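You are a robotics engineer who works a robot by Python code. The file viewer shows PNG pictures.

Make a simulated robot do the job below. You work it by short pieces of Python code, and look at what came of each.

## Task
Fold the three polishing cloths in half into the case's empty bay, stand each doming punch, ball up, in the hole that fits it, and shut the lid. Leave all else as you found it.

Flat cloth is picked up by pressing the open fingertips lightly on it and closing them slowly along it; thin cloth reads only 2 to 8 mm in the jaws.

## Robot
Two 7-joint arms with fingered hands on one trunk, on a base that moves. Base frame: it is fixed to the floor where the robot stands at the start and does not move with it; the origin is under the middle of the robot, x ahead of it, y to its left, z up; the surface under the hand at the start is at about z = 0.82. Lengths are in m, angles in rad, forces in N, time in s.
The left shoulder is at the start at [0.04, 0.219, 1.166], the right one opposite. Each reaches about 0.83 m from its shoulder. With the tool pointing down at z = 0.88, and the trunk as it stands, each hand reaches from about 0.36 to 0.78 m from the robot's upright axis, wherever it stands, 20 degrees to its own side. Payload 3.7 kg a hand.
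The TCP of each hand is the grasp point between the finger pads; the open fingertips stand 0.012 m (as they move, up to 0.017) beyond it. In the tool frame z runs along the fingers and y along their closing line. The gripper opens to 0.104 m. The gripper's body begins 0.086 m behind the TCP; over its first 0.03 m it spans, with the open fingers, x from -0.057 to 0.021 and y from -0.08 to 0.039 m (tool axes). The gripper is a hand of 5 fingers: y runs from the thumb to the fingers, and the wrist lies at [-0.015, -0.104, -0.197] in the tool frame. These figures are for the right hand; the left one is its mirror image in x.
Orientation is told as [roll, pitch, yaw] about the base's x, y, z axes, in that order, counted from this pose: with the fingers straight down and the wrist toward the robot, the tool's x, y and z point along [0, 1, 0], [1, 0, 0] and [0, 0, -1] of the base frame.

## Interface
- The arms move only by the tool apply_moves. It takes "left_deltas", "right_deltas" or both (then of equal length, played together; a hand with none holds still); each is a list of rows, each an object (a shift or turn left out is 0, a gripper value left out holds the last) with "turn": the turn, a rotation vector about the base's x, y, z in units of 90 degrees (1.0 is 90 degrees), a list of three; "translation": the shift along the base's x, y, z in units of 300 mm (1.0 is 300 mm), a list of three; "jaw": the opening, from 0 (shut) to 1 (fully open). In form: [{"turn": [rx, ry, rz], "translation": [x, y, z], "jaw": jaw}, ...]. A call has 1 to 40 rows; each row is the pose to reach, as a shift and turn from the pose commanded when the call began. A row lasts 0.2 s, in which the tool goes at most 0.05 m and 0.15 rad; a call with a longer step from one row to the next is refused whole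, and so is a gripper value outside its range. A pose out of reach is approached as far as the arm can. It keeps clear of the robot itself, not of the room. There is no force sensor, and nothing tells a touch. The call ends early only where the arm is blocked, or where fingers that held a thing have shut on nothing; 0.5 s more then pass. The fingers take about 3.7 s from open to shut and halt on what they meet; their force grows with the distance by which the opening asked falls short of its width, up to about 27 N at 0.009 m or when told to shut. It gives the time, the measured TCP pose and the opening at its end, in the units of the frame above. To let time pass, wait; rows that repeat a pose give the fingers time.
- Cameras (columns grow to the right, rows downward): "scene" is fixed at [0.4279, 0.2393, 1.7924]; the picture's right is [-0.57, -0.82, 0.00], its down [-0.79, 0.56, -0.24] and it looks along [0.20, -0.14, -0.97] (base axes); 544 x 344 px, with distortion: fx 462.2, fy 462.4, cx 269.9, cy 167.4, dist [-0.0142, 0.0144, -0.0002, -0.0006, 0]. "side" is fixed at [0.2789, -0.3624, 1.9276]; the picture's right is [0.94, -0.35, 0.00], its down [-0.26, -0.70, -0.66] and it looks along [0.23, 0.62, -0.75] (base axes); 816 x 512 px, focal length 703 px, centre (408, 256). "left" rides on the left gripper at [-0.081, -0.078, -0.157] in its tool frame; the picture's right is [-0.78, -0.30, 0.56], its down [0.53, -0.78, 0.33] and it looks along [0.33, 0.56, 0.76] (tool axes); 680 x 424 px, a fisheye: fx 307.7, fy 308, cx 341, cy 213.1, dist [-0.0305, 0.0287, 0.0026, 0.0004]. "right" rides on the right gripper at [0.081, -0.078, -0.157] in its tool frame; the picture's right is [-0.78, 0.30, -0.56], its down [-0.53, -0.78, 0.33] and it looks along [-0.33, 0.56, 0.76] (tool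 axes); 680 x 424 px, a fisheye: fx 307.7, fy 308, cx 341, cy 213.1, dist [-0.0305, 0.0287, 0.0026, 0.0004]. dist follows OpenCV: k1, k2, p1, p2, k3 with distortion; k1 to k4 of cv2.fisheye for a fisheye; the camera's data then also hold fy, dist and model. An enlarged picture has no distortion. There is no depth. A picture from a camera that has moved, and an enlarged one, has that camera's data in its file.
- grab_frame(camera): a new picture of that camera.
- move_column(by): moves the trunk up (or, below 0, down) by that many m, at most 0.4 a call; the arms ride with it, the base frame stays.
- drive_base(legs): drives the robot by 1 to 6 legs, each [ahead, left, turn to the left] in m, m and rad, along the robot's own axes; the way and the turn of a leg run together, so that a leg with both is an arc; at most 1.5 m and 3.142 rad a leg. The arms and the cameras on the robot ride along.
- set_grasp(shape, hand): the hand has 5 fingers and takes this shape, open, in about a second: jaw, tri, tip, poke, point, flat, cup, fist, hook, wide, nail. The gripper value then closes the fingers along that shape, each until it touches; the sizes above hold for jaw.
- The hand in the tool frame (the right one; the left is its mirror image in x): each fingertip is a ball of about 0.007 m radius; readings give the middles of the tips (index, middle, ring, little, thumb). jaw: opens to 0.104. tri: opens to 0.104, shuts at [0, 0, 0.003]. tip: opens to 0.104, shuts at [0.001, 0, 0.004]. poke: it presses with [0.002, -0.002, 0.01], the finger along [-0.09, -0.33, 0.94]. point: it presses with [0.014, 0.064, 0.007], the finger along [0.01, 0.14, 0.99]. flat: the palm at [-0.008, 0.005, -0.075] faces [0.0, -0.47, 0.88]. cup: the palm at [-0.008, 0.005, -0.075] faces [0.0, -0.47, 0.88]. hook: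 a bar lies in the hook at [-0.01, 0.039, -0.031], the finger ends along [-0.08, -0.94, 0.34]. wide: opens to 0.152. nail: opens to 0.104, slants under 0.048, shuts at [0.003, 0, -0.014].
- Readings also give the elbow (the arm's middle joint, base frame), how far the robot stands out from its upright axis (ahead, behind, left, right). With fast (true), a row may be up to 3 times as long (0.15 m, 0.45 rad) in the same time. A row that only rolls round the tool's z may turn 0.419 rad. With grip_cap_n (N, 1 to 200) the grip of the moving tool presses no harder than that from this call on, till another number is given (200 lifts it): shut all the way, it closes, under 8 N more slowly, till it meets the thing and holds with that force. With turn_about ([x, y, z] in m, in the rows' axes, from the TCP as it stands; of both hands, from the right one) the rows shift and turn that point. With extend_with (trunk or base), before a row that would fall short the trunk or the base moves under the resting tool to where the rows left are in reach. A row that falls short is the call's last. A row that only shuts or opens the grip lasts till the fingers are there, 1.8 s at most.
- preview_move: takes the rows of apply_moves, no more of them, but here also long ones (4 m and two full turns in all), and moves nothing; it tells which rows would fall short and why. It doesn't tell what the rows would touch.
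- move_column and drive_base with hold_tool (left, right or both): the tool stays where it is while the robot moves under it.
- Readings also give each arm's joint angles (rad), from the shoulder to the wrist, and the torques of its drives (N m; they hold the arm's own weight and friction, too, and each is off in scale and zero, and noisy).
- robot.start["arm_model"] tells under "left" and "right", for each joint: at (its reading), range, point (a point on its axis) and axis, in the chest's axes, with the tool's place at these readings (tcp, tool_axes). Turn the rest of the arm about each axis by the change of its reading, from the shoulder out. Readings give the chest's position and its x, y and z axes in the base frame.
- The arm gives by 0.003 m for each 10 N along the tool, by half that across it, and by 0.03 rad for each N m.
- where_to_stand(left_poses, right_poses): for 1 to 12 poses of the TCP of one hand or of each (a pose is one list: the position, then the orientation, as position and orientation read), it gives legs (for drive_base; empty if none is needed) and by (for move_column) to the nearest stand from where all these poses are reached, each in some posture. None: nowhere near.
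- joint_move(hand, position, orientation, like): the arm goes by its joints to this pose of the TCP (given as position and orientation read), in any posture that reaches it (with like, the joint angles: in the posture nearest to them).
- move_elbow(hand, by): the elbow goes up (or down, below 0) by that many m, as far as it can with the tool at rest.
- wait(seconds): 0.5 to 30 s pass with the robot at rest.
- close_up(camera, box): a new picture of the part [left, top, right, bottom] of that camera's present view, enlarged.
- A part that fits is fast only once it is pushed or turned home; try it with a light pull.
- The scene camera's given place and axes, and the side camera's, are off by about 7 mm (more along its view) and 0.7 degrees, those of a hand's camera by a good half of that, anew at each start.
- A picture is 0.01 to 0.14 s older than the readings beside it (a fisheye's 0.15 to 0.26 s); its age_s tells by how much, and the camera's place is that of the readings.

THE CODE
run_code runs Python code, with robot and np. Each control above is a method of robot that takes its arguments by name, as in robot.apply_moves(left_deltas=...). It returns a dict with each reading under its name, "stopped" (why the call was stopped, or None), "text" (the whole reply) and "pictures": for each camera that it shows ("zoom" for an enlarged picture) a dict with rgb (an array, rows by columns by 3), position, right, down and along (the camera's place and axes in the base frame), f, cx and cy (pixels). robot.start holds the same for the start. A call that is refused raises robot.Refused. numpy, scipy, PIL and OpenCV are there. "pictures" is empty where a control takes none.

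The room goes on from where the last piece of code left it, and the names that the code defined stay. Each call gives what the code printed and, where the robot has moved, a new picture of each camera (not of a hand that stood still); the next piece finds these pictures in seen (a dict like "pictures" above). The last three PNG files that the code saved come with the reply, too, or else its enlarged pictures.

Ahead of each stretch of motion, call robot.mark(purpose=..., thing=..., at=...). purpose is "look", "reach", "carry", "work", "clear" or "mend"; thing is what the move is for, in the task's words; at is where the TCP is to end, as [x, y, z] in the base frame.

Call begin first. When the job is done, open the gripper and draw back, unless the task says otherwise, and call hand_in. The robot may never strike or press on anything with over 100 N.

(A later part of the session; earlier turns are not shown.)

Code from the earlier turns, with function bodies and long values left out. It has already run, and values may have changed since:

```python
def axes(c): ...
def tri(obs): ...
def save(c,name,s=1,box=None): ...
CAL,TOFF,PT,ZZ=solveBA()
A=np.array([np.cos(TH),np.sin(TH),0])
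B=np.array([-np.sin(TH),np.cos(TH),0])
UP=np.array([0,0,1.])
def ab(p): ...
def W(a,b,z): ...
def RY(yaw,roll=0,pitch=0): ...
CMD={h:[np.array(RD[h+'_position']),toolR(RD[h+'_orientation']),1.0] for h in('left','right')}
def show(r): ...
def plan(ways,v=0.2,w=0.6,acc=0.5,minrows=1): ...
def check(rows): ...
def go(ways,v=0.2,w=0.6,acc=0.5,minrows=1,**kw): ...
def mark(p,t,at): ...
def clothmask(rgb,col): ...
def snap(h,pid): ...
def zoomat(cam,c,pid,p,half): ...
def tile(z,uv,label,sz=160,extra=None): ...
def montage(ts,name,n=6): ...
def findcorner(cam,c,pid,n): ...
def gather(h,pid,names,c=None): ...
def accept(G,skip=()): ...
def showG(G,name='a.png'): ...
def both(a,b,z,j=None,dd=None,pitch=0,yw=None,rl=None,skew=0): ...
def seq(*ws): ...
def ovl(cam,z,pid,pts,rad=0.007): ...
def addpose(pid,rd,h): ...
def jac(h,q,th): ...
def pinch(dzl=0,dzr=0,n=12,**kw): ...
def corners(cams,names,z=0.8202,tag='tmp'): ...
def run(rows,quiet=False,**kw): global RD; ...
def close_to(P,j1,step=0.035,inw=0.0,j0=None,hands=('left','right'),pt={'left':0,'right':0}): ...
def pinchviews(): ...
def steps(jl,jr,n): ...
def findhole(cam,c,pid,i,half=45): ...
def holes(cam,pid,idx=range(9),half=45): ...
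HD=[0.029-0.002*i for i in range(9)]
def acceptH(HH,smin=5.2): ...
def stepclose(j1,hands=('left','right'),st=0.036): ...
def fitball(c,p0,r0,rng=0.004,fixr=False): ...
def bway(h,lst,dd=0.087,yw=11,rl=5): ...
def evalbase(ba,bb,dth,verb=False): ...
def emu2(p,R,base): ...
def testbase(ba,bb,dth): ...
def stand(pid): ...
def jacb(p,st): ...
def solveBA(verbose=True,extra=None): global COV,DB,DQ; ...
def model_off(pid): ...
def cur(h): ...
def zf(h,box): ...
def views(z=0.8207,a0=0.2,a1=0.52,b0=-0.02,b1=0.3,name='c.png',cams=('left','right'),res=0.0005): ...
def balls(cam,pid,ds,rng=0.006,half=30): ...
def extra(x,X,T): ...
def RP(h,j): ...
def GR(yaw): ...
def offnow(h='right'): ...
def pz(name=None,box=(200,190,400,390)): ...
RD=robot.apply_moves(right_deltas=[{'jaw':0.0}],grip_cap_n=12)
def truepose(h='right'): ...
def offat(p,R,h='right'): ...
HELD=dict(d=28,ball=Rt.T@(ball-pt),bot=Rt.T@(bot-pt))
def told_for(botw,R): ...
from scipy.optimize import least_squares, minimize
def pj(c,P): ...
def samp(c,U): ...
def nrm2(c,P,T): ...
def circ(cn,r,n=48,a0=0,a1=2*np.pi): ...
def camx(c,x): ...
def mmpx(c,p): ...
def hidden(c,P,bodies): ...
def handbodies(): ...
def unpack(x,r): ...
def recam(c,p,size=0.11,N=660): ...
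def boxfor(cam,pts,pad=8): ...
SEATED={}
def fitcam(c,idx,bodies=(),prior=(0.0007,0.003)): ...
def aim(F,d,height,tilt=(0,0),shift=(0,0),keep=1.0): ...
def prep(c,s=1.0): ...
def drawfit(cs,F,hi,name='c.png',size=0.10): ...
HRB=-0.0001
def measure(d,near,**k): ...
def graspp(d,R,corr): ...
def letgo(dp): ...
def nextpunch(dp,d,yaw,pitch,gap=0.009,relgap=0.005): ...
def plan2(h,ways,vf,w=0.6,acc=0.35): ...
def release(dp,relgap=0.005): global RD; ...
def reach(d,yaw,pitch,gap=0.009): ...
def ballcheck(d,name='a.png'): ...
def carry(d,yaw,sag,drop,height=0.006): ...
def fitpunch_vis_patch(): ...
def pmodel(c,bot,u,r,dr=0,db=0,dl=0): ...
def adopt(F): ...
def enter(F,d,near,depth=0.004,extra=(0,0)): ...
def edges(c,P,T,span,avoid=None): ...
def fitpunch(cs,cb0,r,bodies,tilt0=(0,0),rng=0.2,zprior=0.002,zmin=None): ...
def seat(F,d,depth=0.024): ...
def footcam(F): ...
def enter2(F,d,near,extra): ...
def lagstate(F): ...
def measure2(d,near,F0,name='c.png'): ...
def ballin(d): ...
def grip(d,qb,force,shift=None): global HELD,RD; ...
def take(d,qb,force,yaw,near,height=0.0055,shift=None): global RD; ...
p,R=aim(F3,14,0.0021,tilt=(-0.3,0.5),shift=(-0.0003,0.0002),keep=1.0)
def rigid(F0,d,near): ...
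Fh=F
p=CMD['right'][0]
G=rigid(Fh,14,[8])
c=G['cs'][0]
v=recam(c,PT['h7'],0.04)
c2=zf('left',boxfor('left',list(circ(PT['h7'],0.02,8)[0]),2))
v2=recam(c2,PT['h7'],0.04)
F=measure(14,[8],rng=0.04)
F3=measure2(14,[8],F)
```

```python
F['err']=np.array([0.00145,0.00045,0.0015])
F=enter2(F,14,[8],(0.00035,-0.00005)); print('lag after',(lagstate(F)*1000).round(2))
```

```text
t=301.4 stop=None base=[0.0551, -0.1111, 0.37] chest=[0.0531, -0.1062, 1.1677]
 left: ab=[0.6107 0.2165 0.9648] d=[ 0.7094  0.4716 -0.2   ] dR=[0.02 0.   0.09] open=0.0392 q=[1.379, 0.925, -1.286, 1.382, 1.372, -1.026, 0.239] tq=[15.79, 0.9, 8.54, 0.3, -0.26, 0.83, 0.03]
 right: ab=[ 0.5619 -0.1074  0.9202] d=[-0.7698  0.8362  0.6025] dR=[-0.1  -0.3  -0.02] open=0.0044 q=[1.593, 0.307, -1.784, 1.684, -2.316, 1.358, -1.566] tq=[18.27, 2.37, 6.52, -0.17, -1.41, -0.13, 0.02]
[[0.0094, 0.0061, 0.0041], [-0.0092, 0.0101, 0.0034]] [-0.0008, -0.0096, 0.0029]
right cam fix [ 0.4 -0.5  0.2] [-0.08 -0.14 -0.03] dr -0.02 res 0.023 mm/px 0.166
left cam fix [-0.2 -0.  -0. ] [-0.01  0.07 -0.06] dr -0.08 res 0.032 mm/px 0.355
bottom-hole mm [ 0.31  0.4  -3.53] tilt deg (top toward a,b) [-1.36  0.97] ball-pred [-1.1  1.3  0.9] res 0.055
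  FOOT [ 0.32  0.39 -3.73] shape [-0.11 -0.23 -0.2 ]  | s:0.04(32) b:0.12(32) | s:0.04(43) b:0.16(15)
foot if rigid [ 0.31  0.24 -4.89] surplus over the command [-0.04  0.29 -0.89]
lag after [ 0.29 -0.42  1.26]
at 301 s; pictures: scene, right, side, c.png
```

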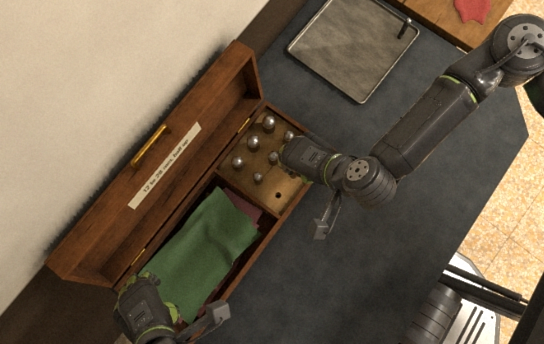

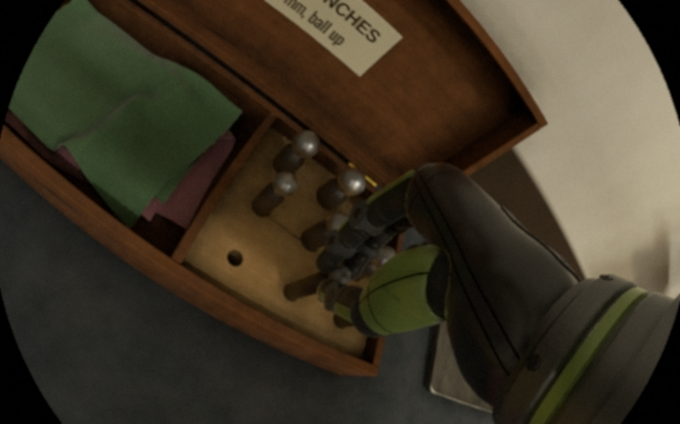

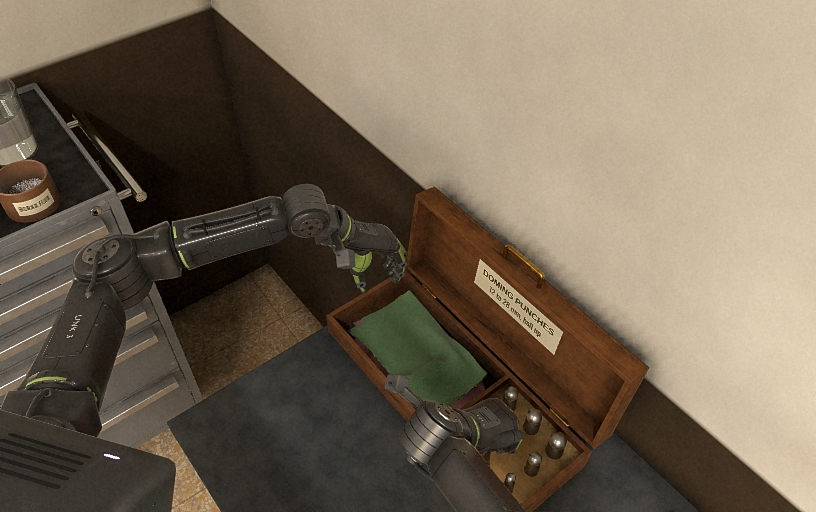

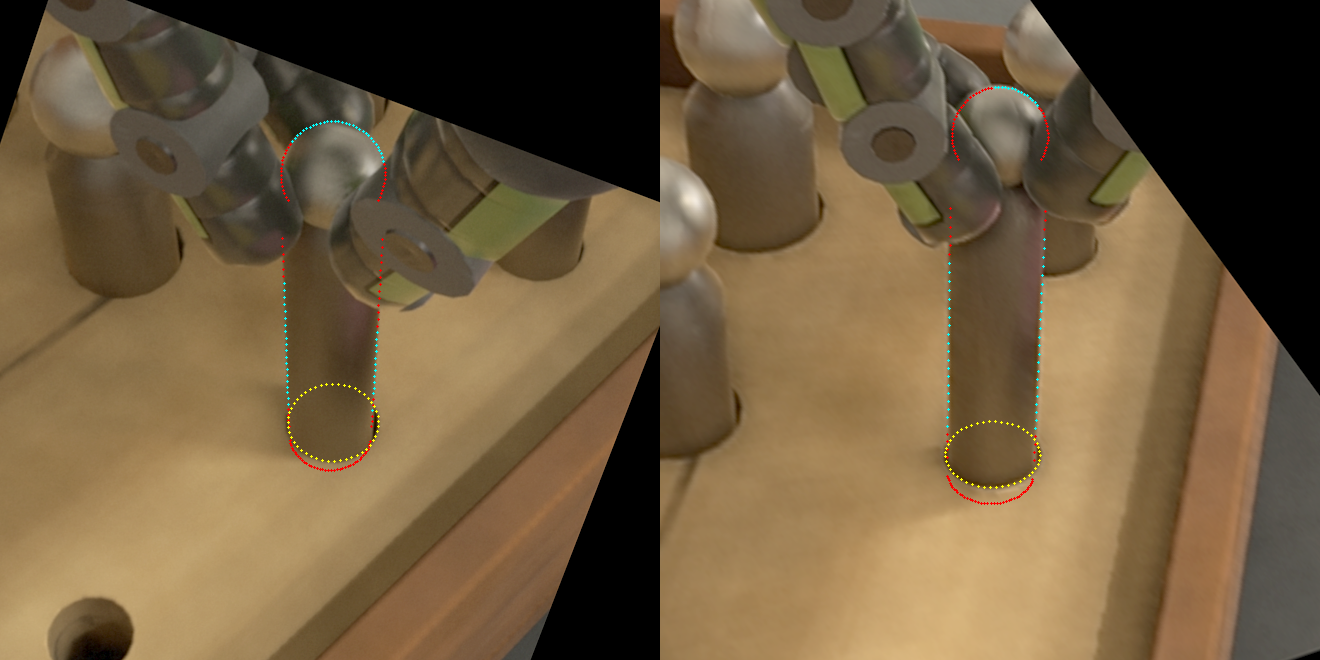

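```python
def ballin(d):
    s=d/2000+0.007; return np.array([-0.0015,(s-np.sqrt(s*s-0.009**2))/2-0.0007,0.0033])
F['err'][2]=-0.0042
seat(F,14,depth=0.0235)
if not RD['stopped'] and RD['right_opening']>0.002:
    release(14)
    reach(12,-12,-5,gap=0.007); GP=-5; qb=ballcheck(12)
```

```text
seat None 0.0044 [-0.6  0.7  0.3] 18.34
released None 0.0192
t=309.1 stop=None base=[0.0551, -0.1111, 0.37] chest=[0.0526, -0.1087, 1.1684]
 left: ab=[0.6106 0.2149 0.9654] d=[ 0.6317 -1.0788  0.4   ] dR=[0.07 0.01 0.09] open=0.0392 q=[1.393, 0.925, -1.312, 1.377, 1.384, -1.012, 0.237] tq=[15.86, 0.59, 8.67, 0.12, -0.23, 0.87, 0.0]
 right: ab=[ 0.5662 -0.5366  0.8958] d=[-0.7064  0.9074  0.4666] dR=[0.11 0.03 0.23] open=0.0188 q=[1.564, 1.323, -1.834, 1.717, -2.232, 0.785, -2.149] tq=[12.55, 1.34, 6.95, 0.19, -0.62, -0.49, -0.05]
[[0.008, 0.0174, 0.0044], [-0.0089, 0.0164, 0.0041]] [0.0006, -0.0164, 0.004]
ball vs map [ 0.7 -1.9  0. ] in tool [-3.4  2.2  3.4] want [-1.5  1.1  3.3] s 3.9
at 309 s; pictures: scene, right, side, a.png
```

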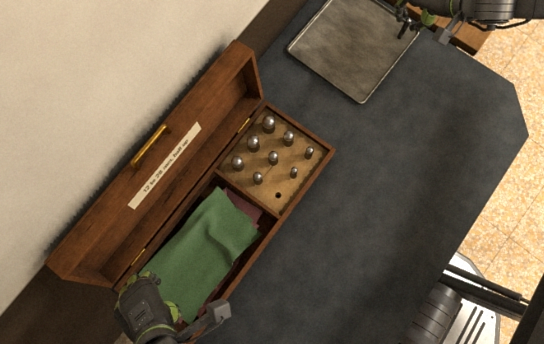

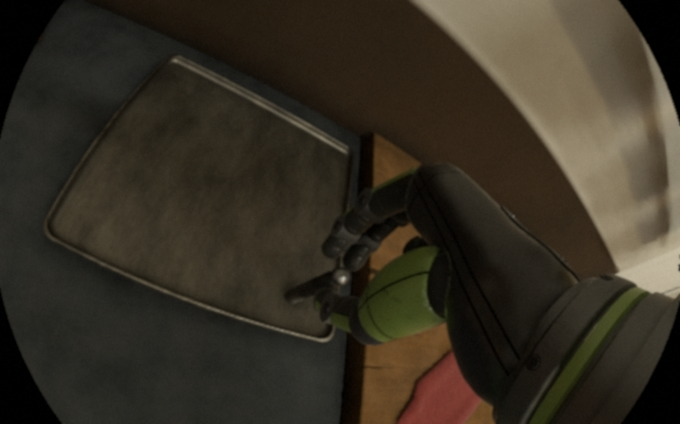

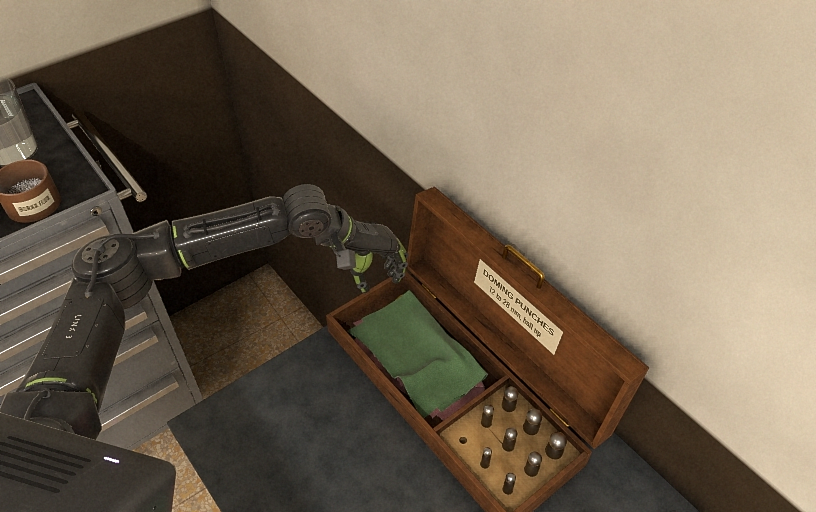

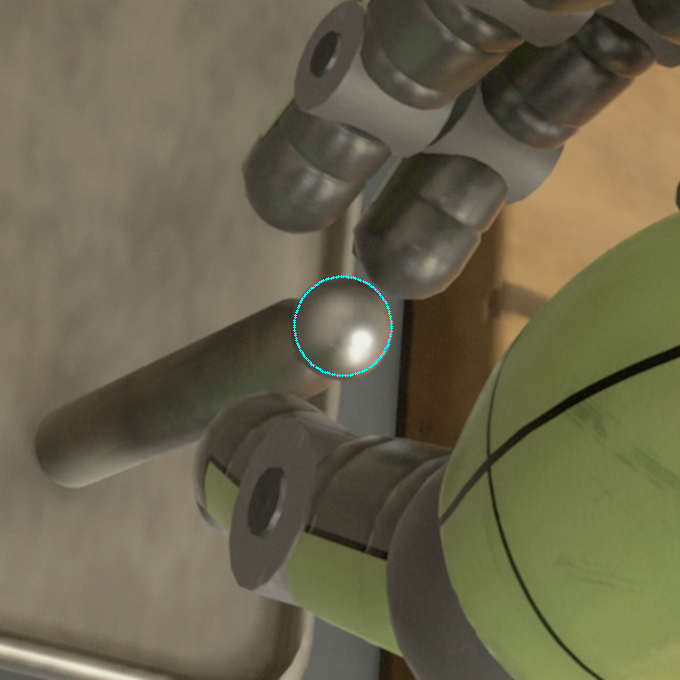

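```python
pt,Rt=truepose(); s=Rt@np.array([-0.0022,0.001,0.0002])
go({'right':[(CMD['right'][0]+s,None,None)]},v=0.01,quiet=True)
qb=ballcheck(12)
pt,Rt=truepose(); it=Rt.T@(qb-pt)
if abs(it[0]+0.0012)<0.0013 and abs(it[1]-0.001)<0.0015:
    grip(12,qb,5)
    z=zf('right',(280,215,400,335)); save(np.clip(255*(z['rgb']/255.)**0.65,0,255).astype('u1'),'b.png')
```

```text
ball vs map [ 0.5 -2.2  0. ] in tool [-1.9  0.7  3.2] want [-1.5  1.1  3.3] s 4.2
grip None 311.3 0.0012 [[0.0087, 0.0075, 0.0041], [-0.0092, 0.0099, 0.0031]] [0.0006, -0.009, 0.0031]
at 311 s; pictures: scene, right, side, a.png, b.png
```

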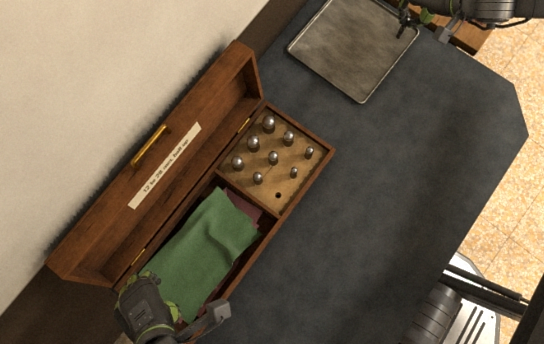

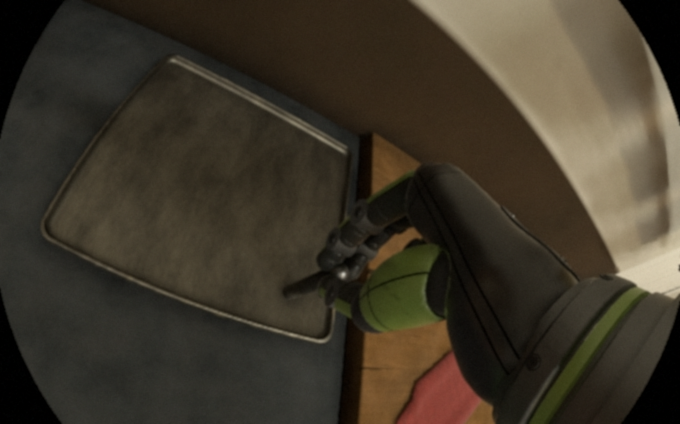

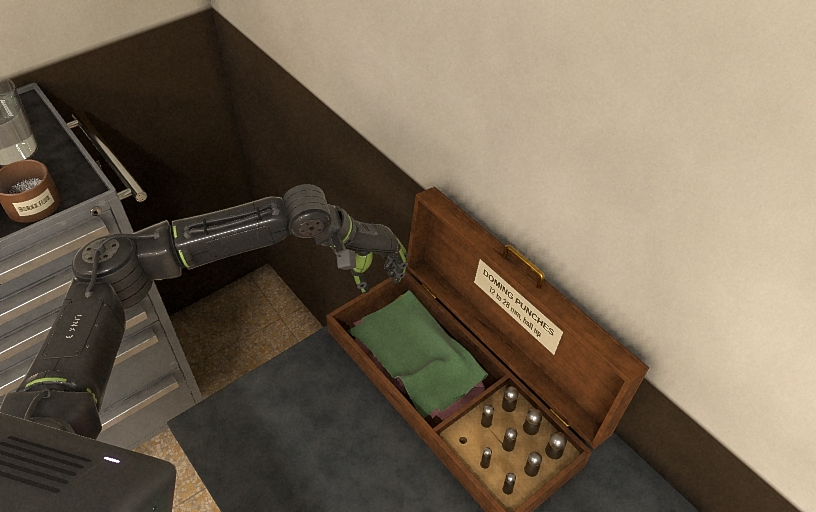

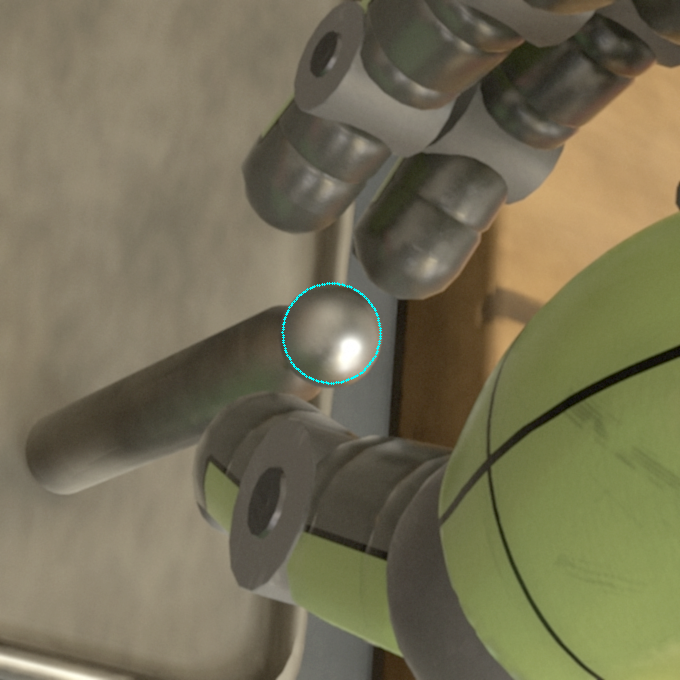

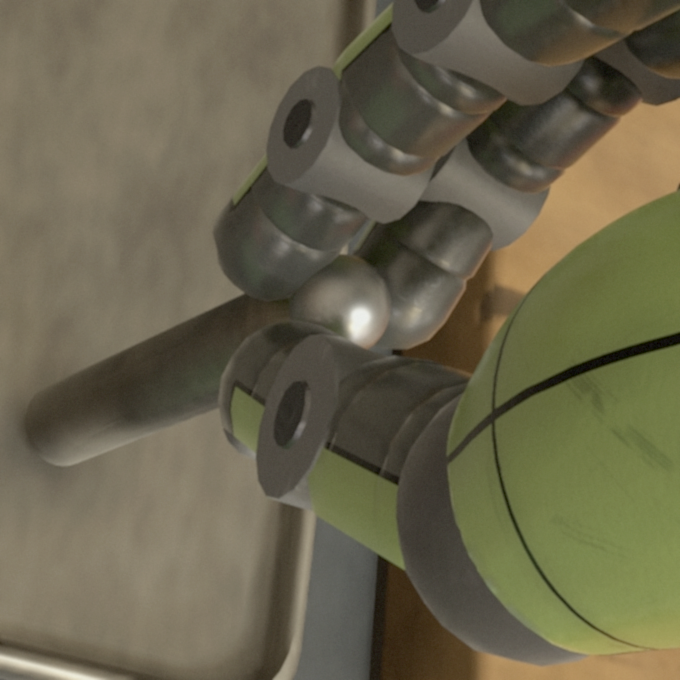

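```python
HELD['ball']=HELD['ball']+[0,0.003,0]; HELD['bot']=HELD['bot']+[0,0.004,0]
def refpts(c,idx,bodies):
    P=[];T=[]
    for i in idx:
        h=PT[f'h{i}']; k=28-2*i
        if k in SEATED:
            v=ab(c['position']-h); a0=np.arctan2(v[1],v[0]); p,t=circ(h,HD[i]/2,28,a0-1.1,a0+1.1)
            bb=[b for b in bodies if np.linalg.norm(b[0]-h)>1e-6]
        else: p,t=circ(h,HD[i]/2); bb=bodies
        m=~hidden(c,p,bb); P.append(p[m]); T.append(t[m])
    return np.vstack(P),np.vstack(T)
def fitcam(c,idx,bodies=(),prior=(0.0007,0.003)):
    P,T=refpts(c,idx,bodies); N=np.cross(T,UP); m=mmpx(c,P.mean(0)); x=np.zeros(7); x[6]=HRB
    n,t=nrm2(c,P,T); best=None
    for da in np.arange(-2.5,2.6,0.25):
        for db in np.arange(-2.5,2.6,0.25):
            U=pj(c,P+(da*A+db*B)/1000); e=np.sqrt(np.minimum(np.linalg.norm(samp(c,U+n*0.35/m)-samp(c,U-n*0.35/m),axis=1),80)).mean()
            if best is None or e>best[0]: best=(e,da,db)
    x[:3]=-(best[1]*A+best[2]*B)/1000
    for span in(1.0,0.6,0.6):
        F,n,w=edges(camx(c,x),P+N*x[6],T,max(span/m,3))
        f=lambda x:np.r_[0.5*w*np.tanh(np.sum((pj(camx(c,x),P+N*x[6])-F)*n,1)*m/0.4)*2,x[:3]/prior[0],x[3:6]/prior[1],(x[6]-HRB)/0.00005]
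        s=least_squares(f,x,x_scale=0.001); x=s.x
    d=camx(c,x); d['fitx']=x; d['hres']=np.median(np.abs(s.fun[:-7][w>0.6]))*0.4; d['hP']=P; return d
HRB=-0.00005
carry(12,3,0.0,0.0,0.006)
if not RD['stopped']:
    F=measure(12,[5,7],rng=0.14); print('lag',(lagstate(F)*1000).round(2)); F3=measure2(12,[],F)
```

```text
t=316.8 stop=None base=[0.0551, -0.1111, 0.37] chest=[0.053, -0.1062, 1.168]
 left: ab=[0.6104 0.2162 0.965 ] d=[0.4273 0.2471 0.    ] dR=[0.02 0.   0.09] open=0.0392 q=[1.401, 0.929, -1.323, 1.382, 1.388, -1.011, 0.243] tq=[15.75, 1.05, 8.6, 0.2, -0.23, 0.85, 0.01]
 right: ab=[ 0.5596 -0.0558  0.9326] d=[-0.797   1.8478  1.259 ] dR=[-0.06 -0.01  0.22] open=0.0012 q=[1.627, 0.199, -1.791, 1.609, -2.279, 1.302, -1.553] tq=[18.11, 1.57, 6.27, -1.16, -1.43, -0.26, 0.04]
[[0.0092, 0.0066, 0.0045], [-0.0092, 0.0099, 0.0031]] [0.0006, -0.009, 0.0031]
right cam fix [-0.  -0.4  0.1] [-0.1  -0.05 -0.07] dr -0.04 res 0.058 mm/px 0.131
left cam fix [-0.2 -0.1 -0. ] [-0.02  0.04 -0.07] dr -0.05 res 0.03 mm/px 0.166
bottom-hole mm [-3.15  0.7   7.58] tilt deg (top toward a,b) [0.56 0.14] ball-pred [-0.7 -1.   1.2] res 0.047
  FOOT [-3.15  0.7   7.59] shape [-0.05 -0.17  0.01]  | s:0.02(40) r:0.08(30) b:0.08(33) | s:0.04(48) r:0.07(37) b:0.05(14)
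lag [-0.82  0.85  1.54]
right 2nd fix at foot [-0.08 -0.1  -0.01] pts 41 res 0.022 mm/px 0.094
left 2nd fix at foot [-0.04  0.01 -0.03] pts 58 res 0.017 mm/px 0.107
  FOOT2 [-3.18  0.61  7.47] tilt [0.51 0.25] shape [-0.05 -0.15 -0.06] res 0.028
at 317 s; pictures: scene, right, side, c.png
```

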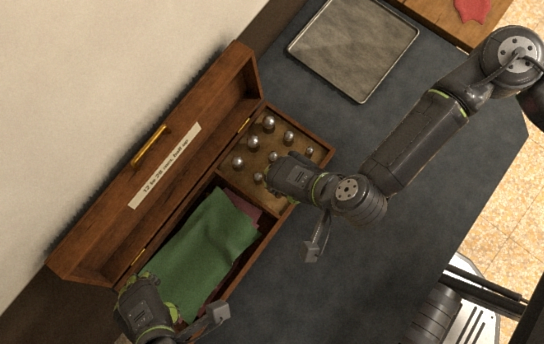

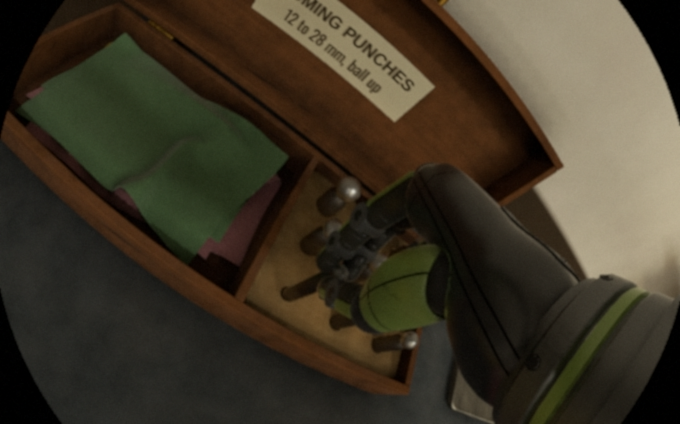

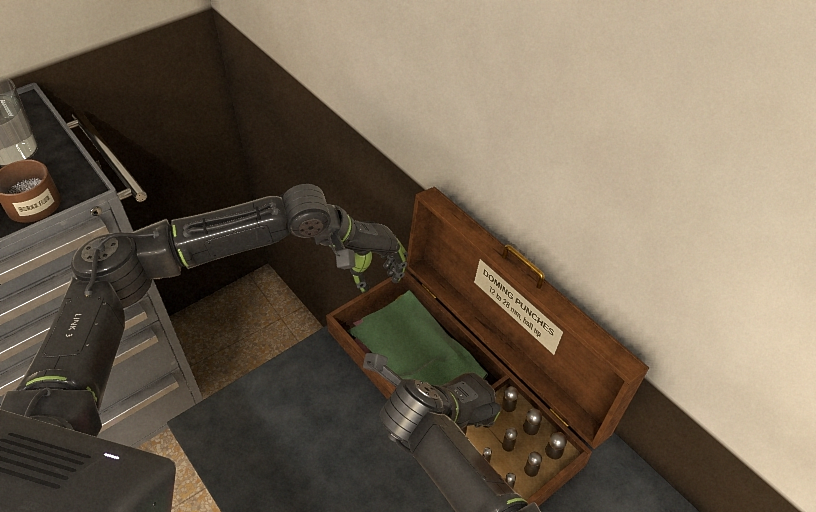

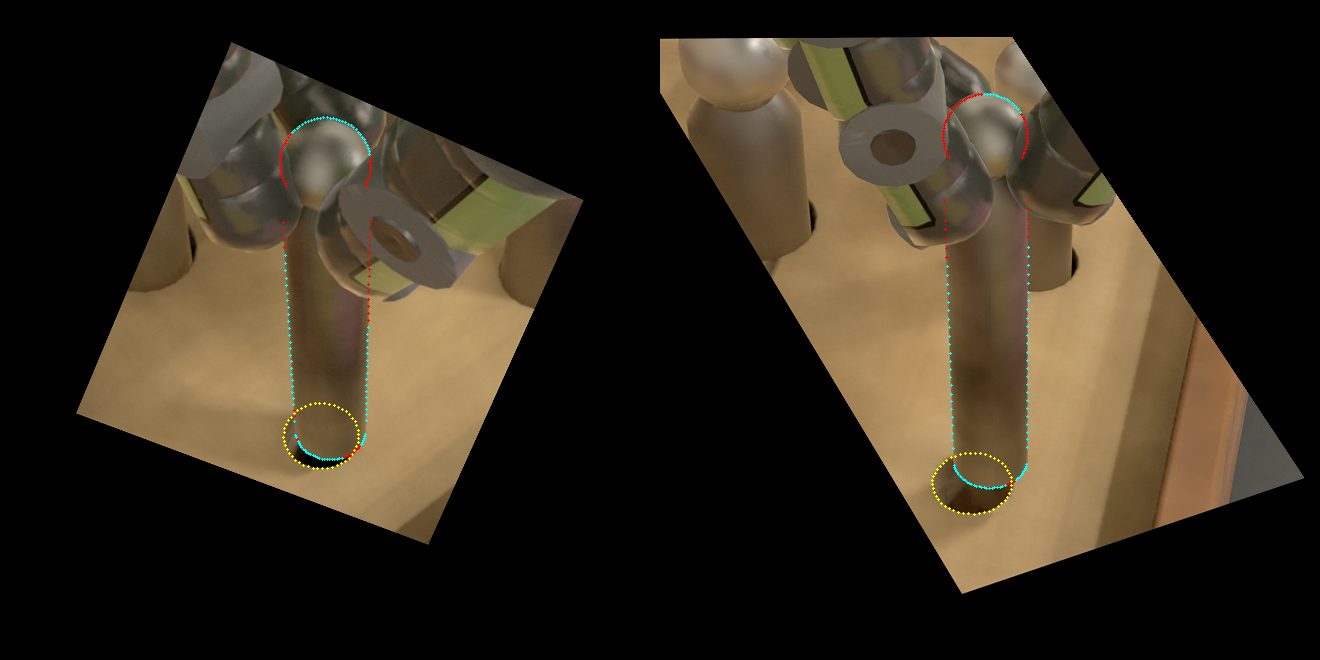

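```python
adopt(F3); p=CMD['right'][0]; l=W(0.0031,0.0005,0)
go({'right':[(p+l*0.9-UP*0.0025,None,None),(p+l-UP*0.005,None,None)]},v=0.015); print(RD['right_fingertips'][:2],RD['right_fingertips'][4])
F=measure(12,[5,7],rng=0.04); print('lag',(lagstate(F)*1000).round(2)); F3=measure2(12,[],F)
```

```text
t=318.6 stop=None base=[0.0551, -0.1111, 0.37] chest=[0.053, -0.1062, 1.168]
 left: ab=[0.6105 0.2163 0.9649] d=[ 0.4578  0.3423 -0.1   ] dR=[0.02 0.   0.09] open=0.0392 q=[1.401, 0.929, -1.323, 1.382, 1.388, -1.011, 0.243] tq=[15.79, 0.63, 8.55, 0.12, -0.24, 0.85, 0.02]
 right: ab=[ 0.5627 -0.0562  0.927 ] d=[-0.8572  1.002   0.659 ] dR=[-0.02 -0.11  0.22] open=0.0016 q=[1.618, 0.195, -1.798, 1.595, -2.288, 1.29, -1.555] tq=[18.33, 2.52, 6.19, -0.24, -1.34, -0.23, 0.09]
[[0.0092, 0.0066, 0.0045], [-0.0088, 0.0082, 0.0026]] [0.0006, -0.009, 0.0031]
right cam fix [ 0.  -0.2  0.1] [-0.04 -0.04 -0.03] dr -0.04 res 0.058 mm/px 0.134
left cam fix [-0.2 -0.1 -0. ] [-0.02  0.03 -0.09] dr -0.05 res 0.035 mm/px 0.169
bottom-hole mm [0.68 1.19 2.32] tilt deg (top toward a,b) [-0.57  0.31] ball-pred [-0.5  1.   0.4] res 0.036
  FOOT [0.69 1.19 2.25] shape [-0.07 -0.14 -0.07]  | s:0.02(41) r:0.03(31) b:0.08(29) | s:0.04(47) r:0.06(33) b:0.09(14)
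lag [-0.64  0.51  0.84]
right 2nd fix at foot [ 0.02  0.17 -0.07] pts 39 res 0.039 mm/px 0.093
left 2nd fix at foot [ 0.14  0.16 -0.11] pts 28 res 0.024 mm/px 0.105
  FOOT2 [0.86 1.24 1.92] tilt [-0.57  0.27] shape [-0.04 -0.16 -0.24] res 0.026
at 319 s; pictures: scene, right, side, c.png
```

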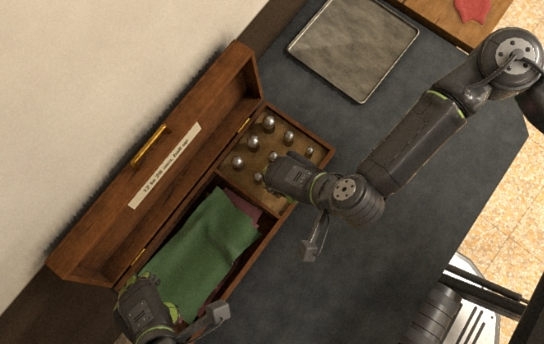

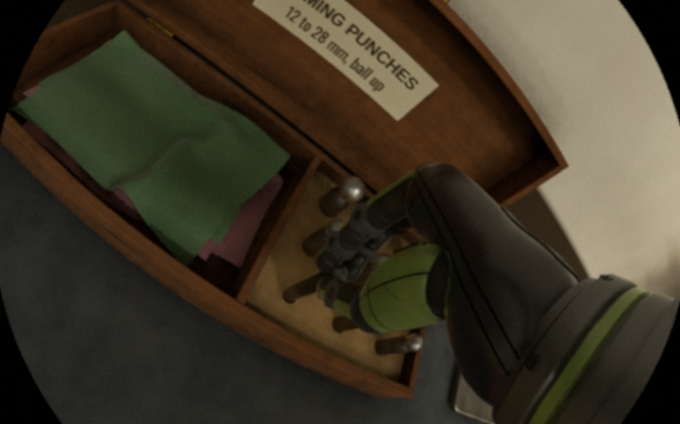

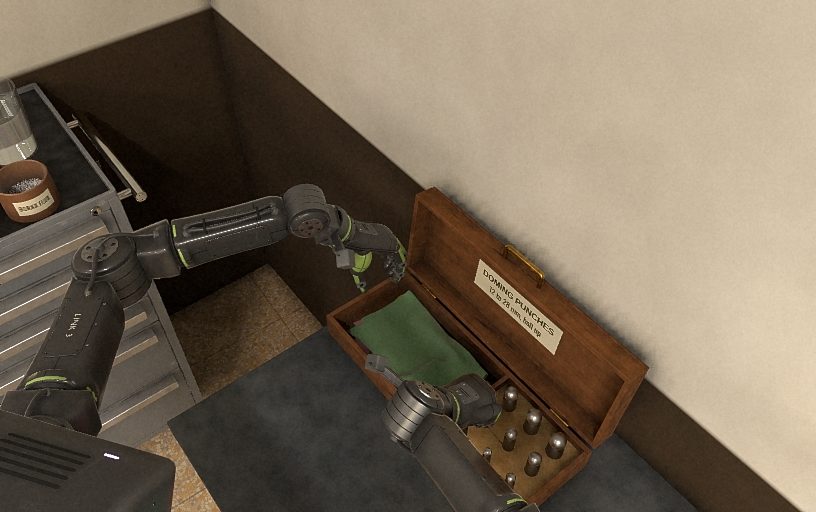

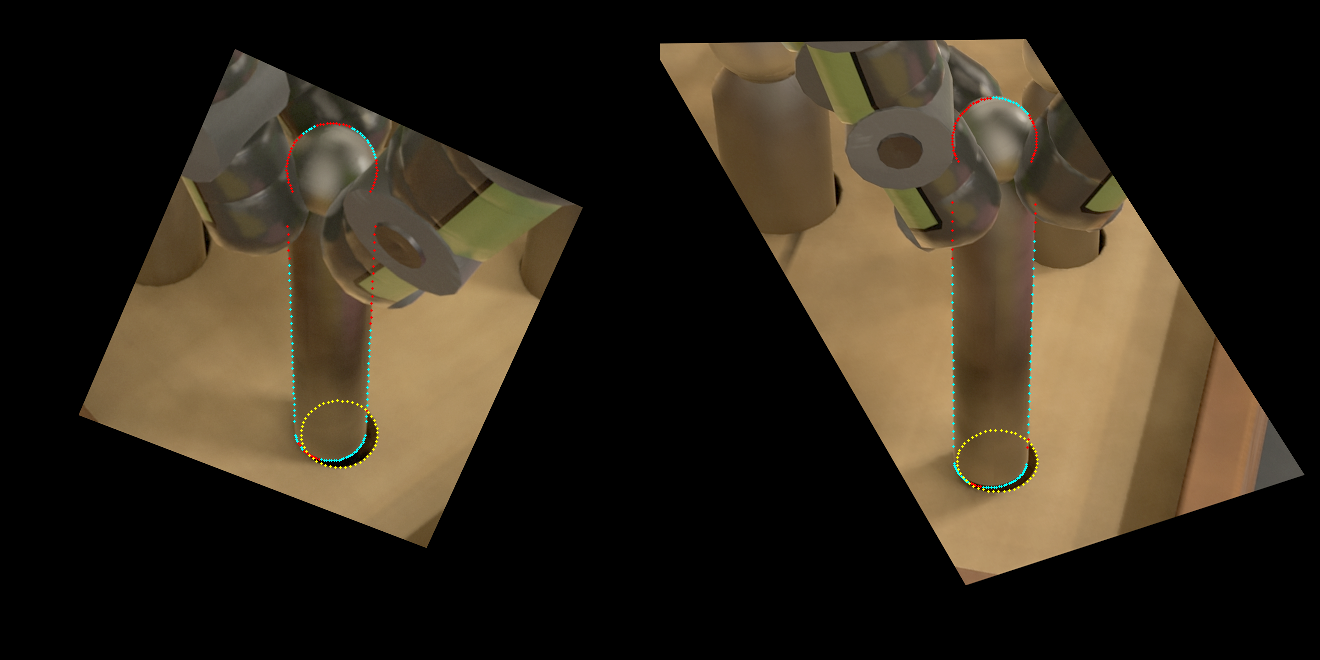

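```python
F['err']=np.array([0.00078,0.0012,0.0021])
F=enter2(F,12,[5,7],(-0.0004,0.00075)); print('lag after',(lagstate(F)*1000).round(2))
```

```text
t=320.5 stop=None base=[0.0551, -0.1111, 0.37] chest=[0.053, -0.1062, 1.168]
 left: ab=[0.6104 0.2162 0.965 ] d=[0.4273 0.2471 0.    ] dR=[0.02 0.   0.09] open=0.0392 q=[1.401, 0.929, -1.323, 1.382, 1.388, -1.011, 0.243] tq=[15.71, 0.7, 8.61, 0.07, -0.24, 0.86, 0.0]
 right: ab=[ 0.5618 -0.0568  0.9208] d=[-0.4931  0.8737  0.559 ] dR=[-0.06 -0.01  0.22] open=0.0008 q=[1.607, 0.195, -1.805, 1.595, -2.3, 1.285, -1.546] tq=[18.41, 1.83, 6.18, -0.96, -1.33, -0.26, -0.01]
[[0.0092, 0.0066, 0.0045], [-0.0079, 0.0089, 0.0037]] [0.0006, -0.009, 0.0031]
right cam fix [-0.1 -0.7  0.2] [-0.16 -0.06 -0.11] dr -0.05 res 0.042 mm/px 0.134
left cam fix [-0.2 -0.1 -0. ] [-0.05  0.05 -0.07] dr -0.05 res 0.03 mm/px 0.171
bottom-hole mm [-0.04 -0.51 -3.61] tilt deg (top toward a,b) [-0.69  0.38] ball-pred [-0.  -1.   0.3] res 0.032
  FOOT [-0.04 -0.51 -3.81] shape [-0.08 -0.14 -0.2 ]  | s:0.03(33) b:0.09(28) | s:0.02(40) b:0.05(14)
foot if rigid [-0.33 -0.49 -3.67] surplus over the command [ 0.07 -1.24  0.33]
lag after [-0.68 -0.69  0.98]
at 320 s; pictures: scene, right, side, c.png
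```

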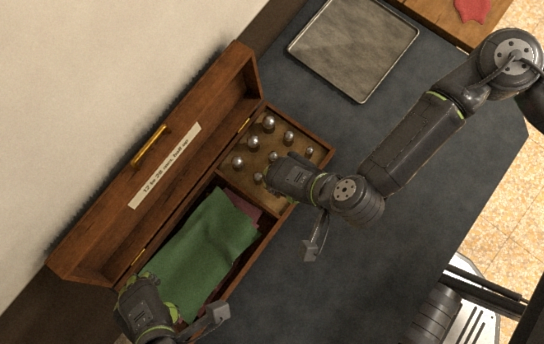

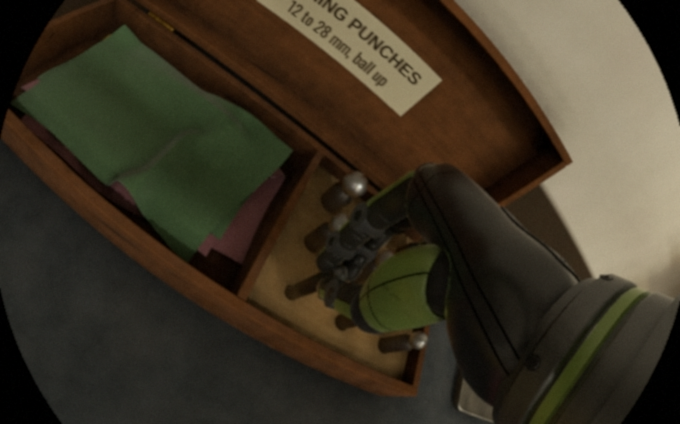

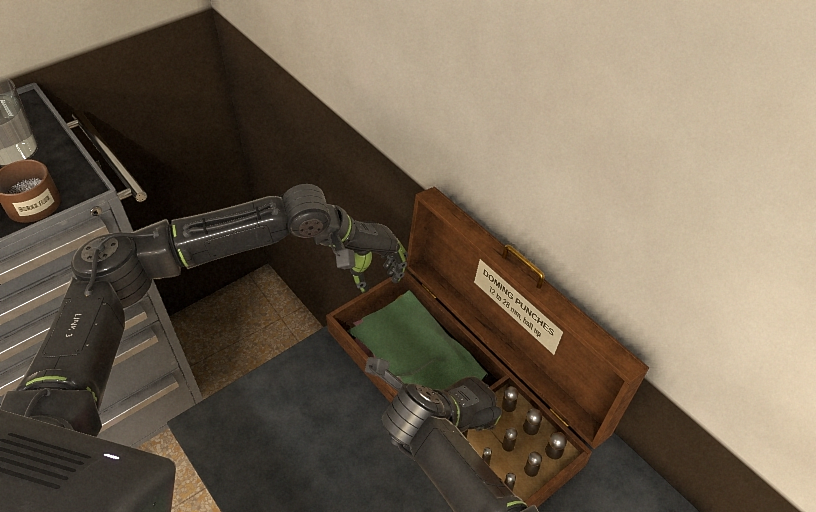

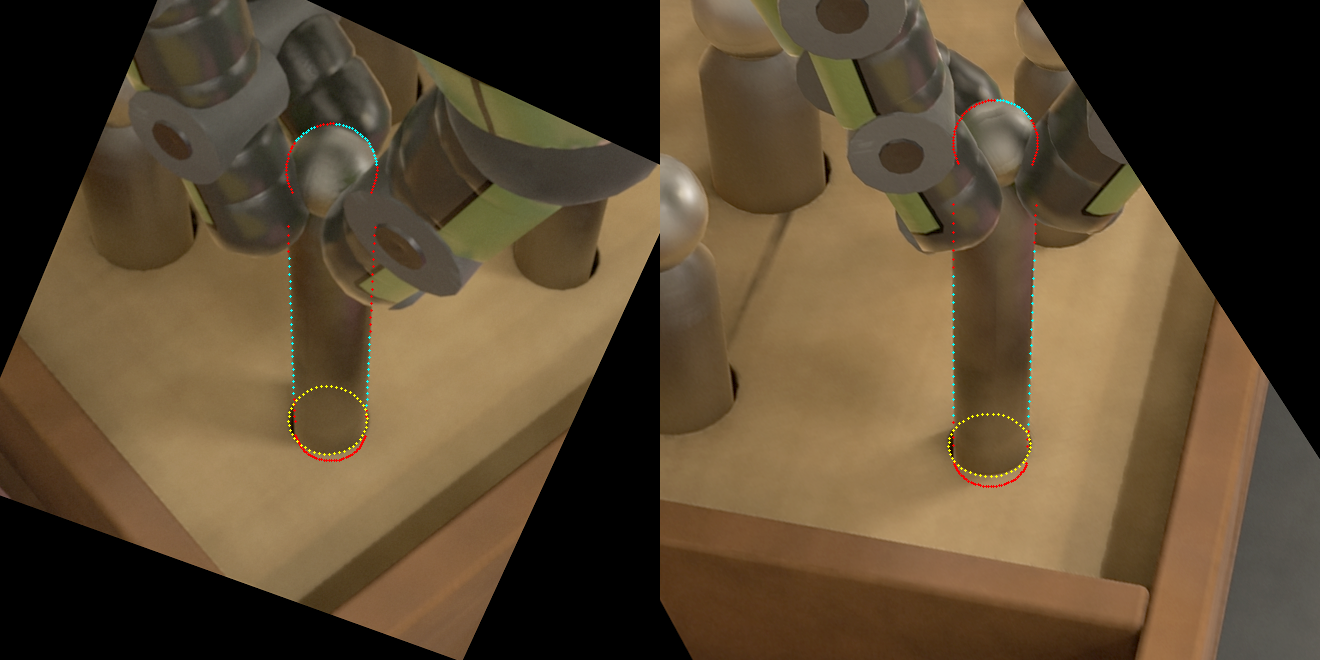

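```python
seat(F,12,depth=0.0235)
release(12,relgap=0.006)
p,R,j=CMD['right']; pa=ab(p); pend=W(0.45,-0.30,1.0)
mark('clear','12 mm doming punch',pend)
rows=plan2('right',[(W(pa[0],pa[1],0.928),R,j),(W(pa[0]-0.015,pa[1]-0.02,0.958),R,j),(W(0.50,-0.17,0.99),RY(0,0,-6),0.3),(pend,RY(-3,0,-6),0.45)],lambda q,t:np.interp(q[2],[0.905,0.925,0.96],[0.05,0.08,0.22]))
run(rows)
cl=cur('left'); 
ZL=prep(zf('left',boxfor('left',[p for i in range(9) for p in (PT[f'h{i}']+UP*0.052+A*0.014,PT[f'h{i}']-A*0.014,PT[f'h{i}']+B*0.016)],4)))
ZS=prep(zf('side',(460,375,590,505))); ZC=prep(zf('scene',(215,105,335,215)))
for i in range(9):
    d=28-2*i; r=d/2000; p0=PT[f'h{i}'].copy(); p0[2]=0.9045-r; obs=[]
    for c in (ZL,ZS,ZC):
        f=fitball(c,p0,r-0.0002,0.003,fixr=True); obs.append((c,*f['uv']))
    q,e=tri(obs); print(d,'off hole',(ab(q-p0)[:2]*1000).round(1),'top z',round(q[2]+r,4),e)
save(ZS,'a.png'); save(recam(ZL,PT['h4']+UP*0.025,0.22,760),'b.png')
```

```text
seat None 0.0008 [-1.1  1.   0.8] 18.21
released None 0.0164
t=326.5 stop=None base=[0.0551, -0.1111, 0.37] chest=[0.0524, -0.1081, 1.1679]
 left: ab=[0.6106 0.2157 0.9651] d=[ 0.56   -0.3206  0.1   ] dR=[0.02 0.   0.09] open=0.0392 q=[1.4, 0.925, -1.323, 1.377, 1.389, -1.011, 0.237] tq=[16.0, 0.7, 8.61, 0.3, -0.25, 0.85, 0.06]
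 right: ab=[ 0.4493 -0.2997  1.0007] d=[-0.7069  0.3067  0.7   ] dR=[ 0.05 -0.18  0.38] open=0.0436 q=[1.822, 1.059, -1.773, 2.41, -2.232, 1.422, -1.614] tq=[11.87, -0.49, 5.4, -0.76, -1.18, -0.12, 0.05]
28 off hole [ 0.4 -0.4] top z 0.9048 [0.0008 0.0006 0.0002]
26 off hole [ 1. -0.] top z 0.9045 [0.0008 0.0005 0.0003]
24 off hole [0.4 0.6] top z 0.9041 [0.0002 0.0002 0.0003]
22 off hole [1. 0.] top z 0.9047 [0.0008 0.0008 0.0003]
20 off hole [1.2 0.4] top z 0.9045 [0.0007 0.0007 0.0001]
18 off hole [0.8 0.6] top z 0.9042 [0.0008 0.0005 0.0004]
16 off hole [0.2 0.1] top z 0.9043 [0.0001 0.0003 0.0003]
14 off hole [1.2 0.1] top z 0.905 [0.0009 0.0009 0.0001]
12 off hole [1.2 0.4] top z 0.9046 [0.0008 0.0007 0.0003]
at 327 s; pictures: scene, right, side, a.png, b.png
```

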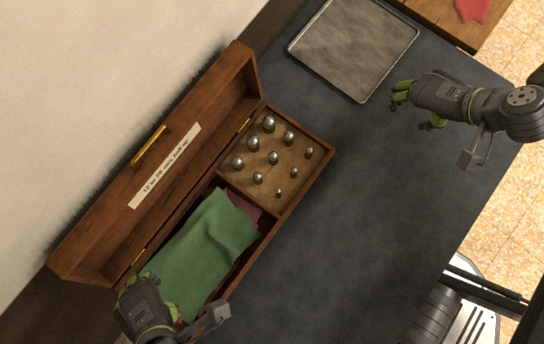

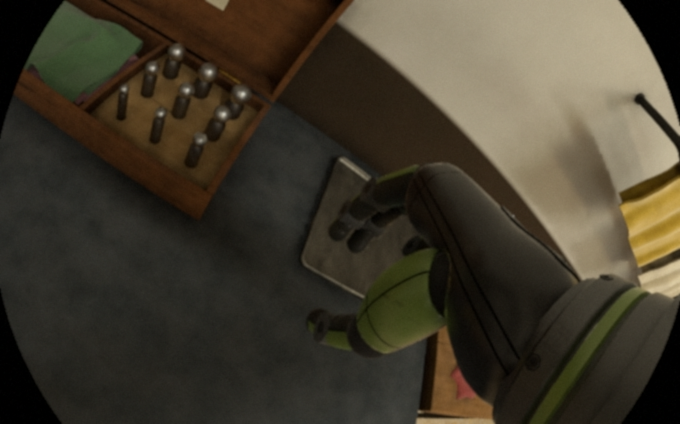

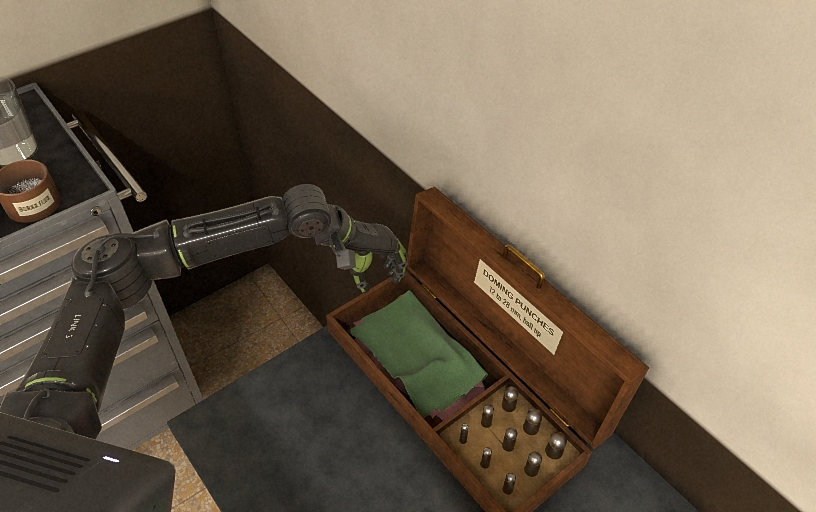

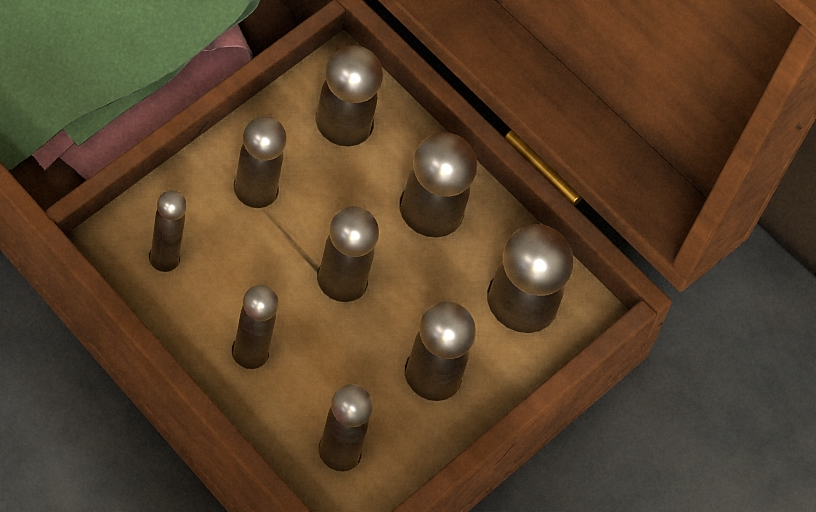

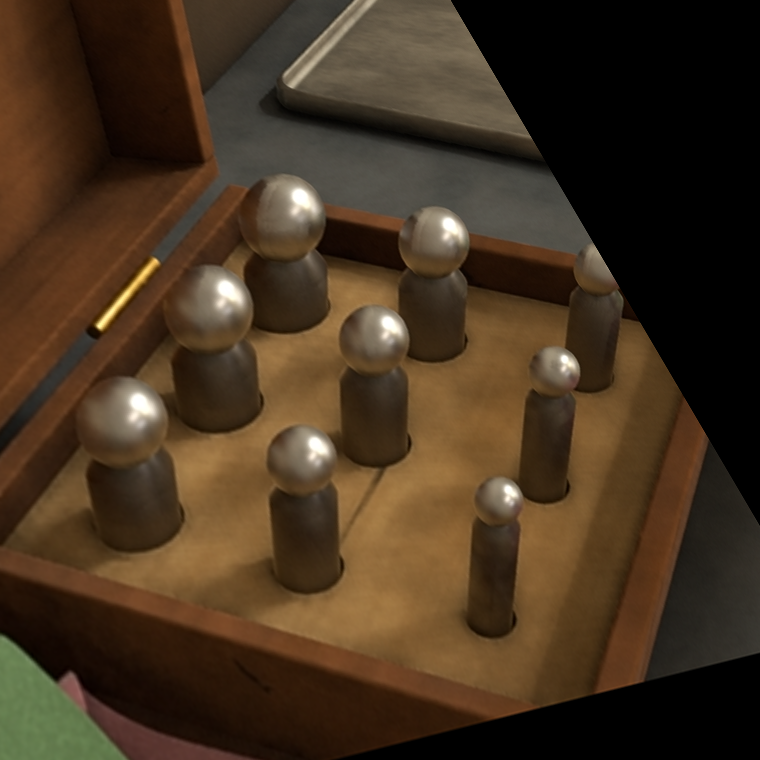

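```python
br=lambda im,g=0.7:np.clip(255*(im/255.)**g,0,255).astype('u1')
z1=zf('side',(325,275,505,435)); z2=zf('left',(330,80,600,370))
save(np.hstack([br(recam(z1,W(0.62,0.125,0.845),0.34,720)['rgb']),br(recam(z2,W(0.62,0.125,0.845),0.36,720)['rgb'])]),'a.png')
HS=zf('side',(480,225,570,305)); HC=zf('scene',(110,105,190,185))
save(HS,'b.png'); save(HC,'c.png'); print(HS['rgb'].shape,HC['rgb'].shape)
```

```text
(512, 816, 3) (346, 544, 3)
at 327 s; pictures: a.png, b.png, c.png
```

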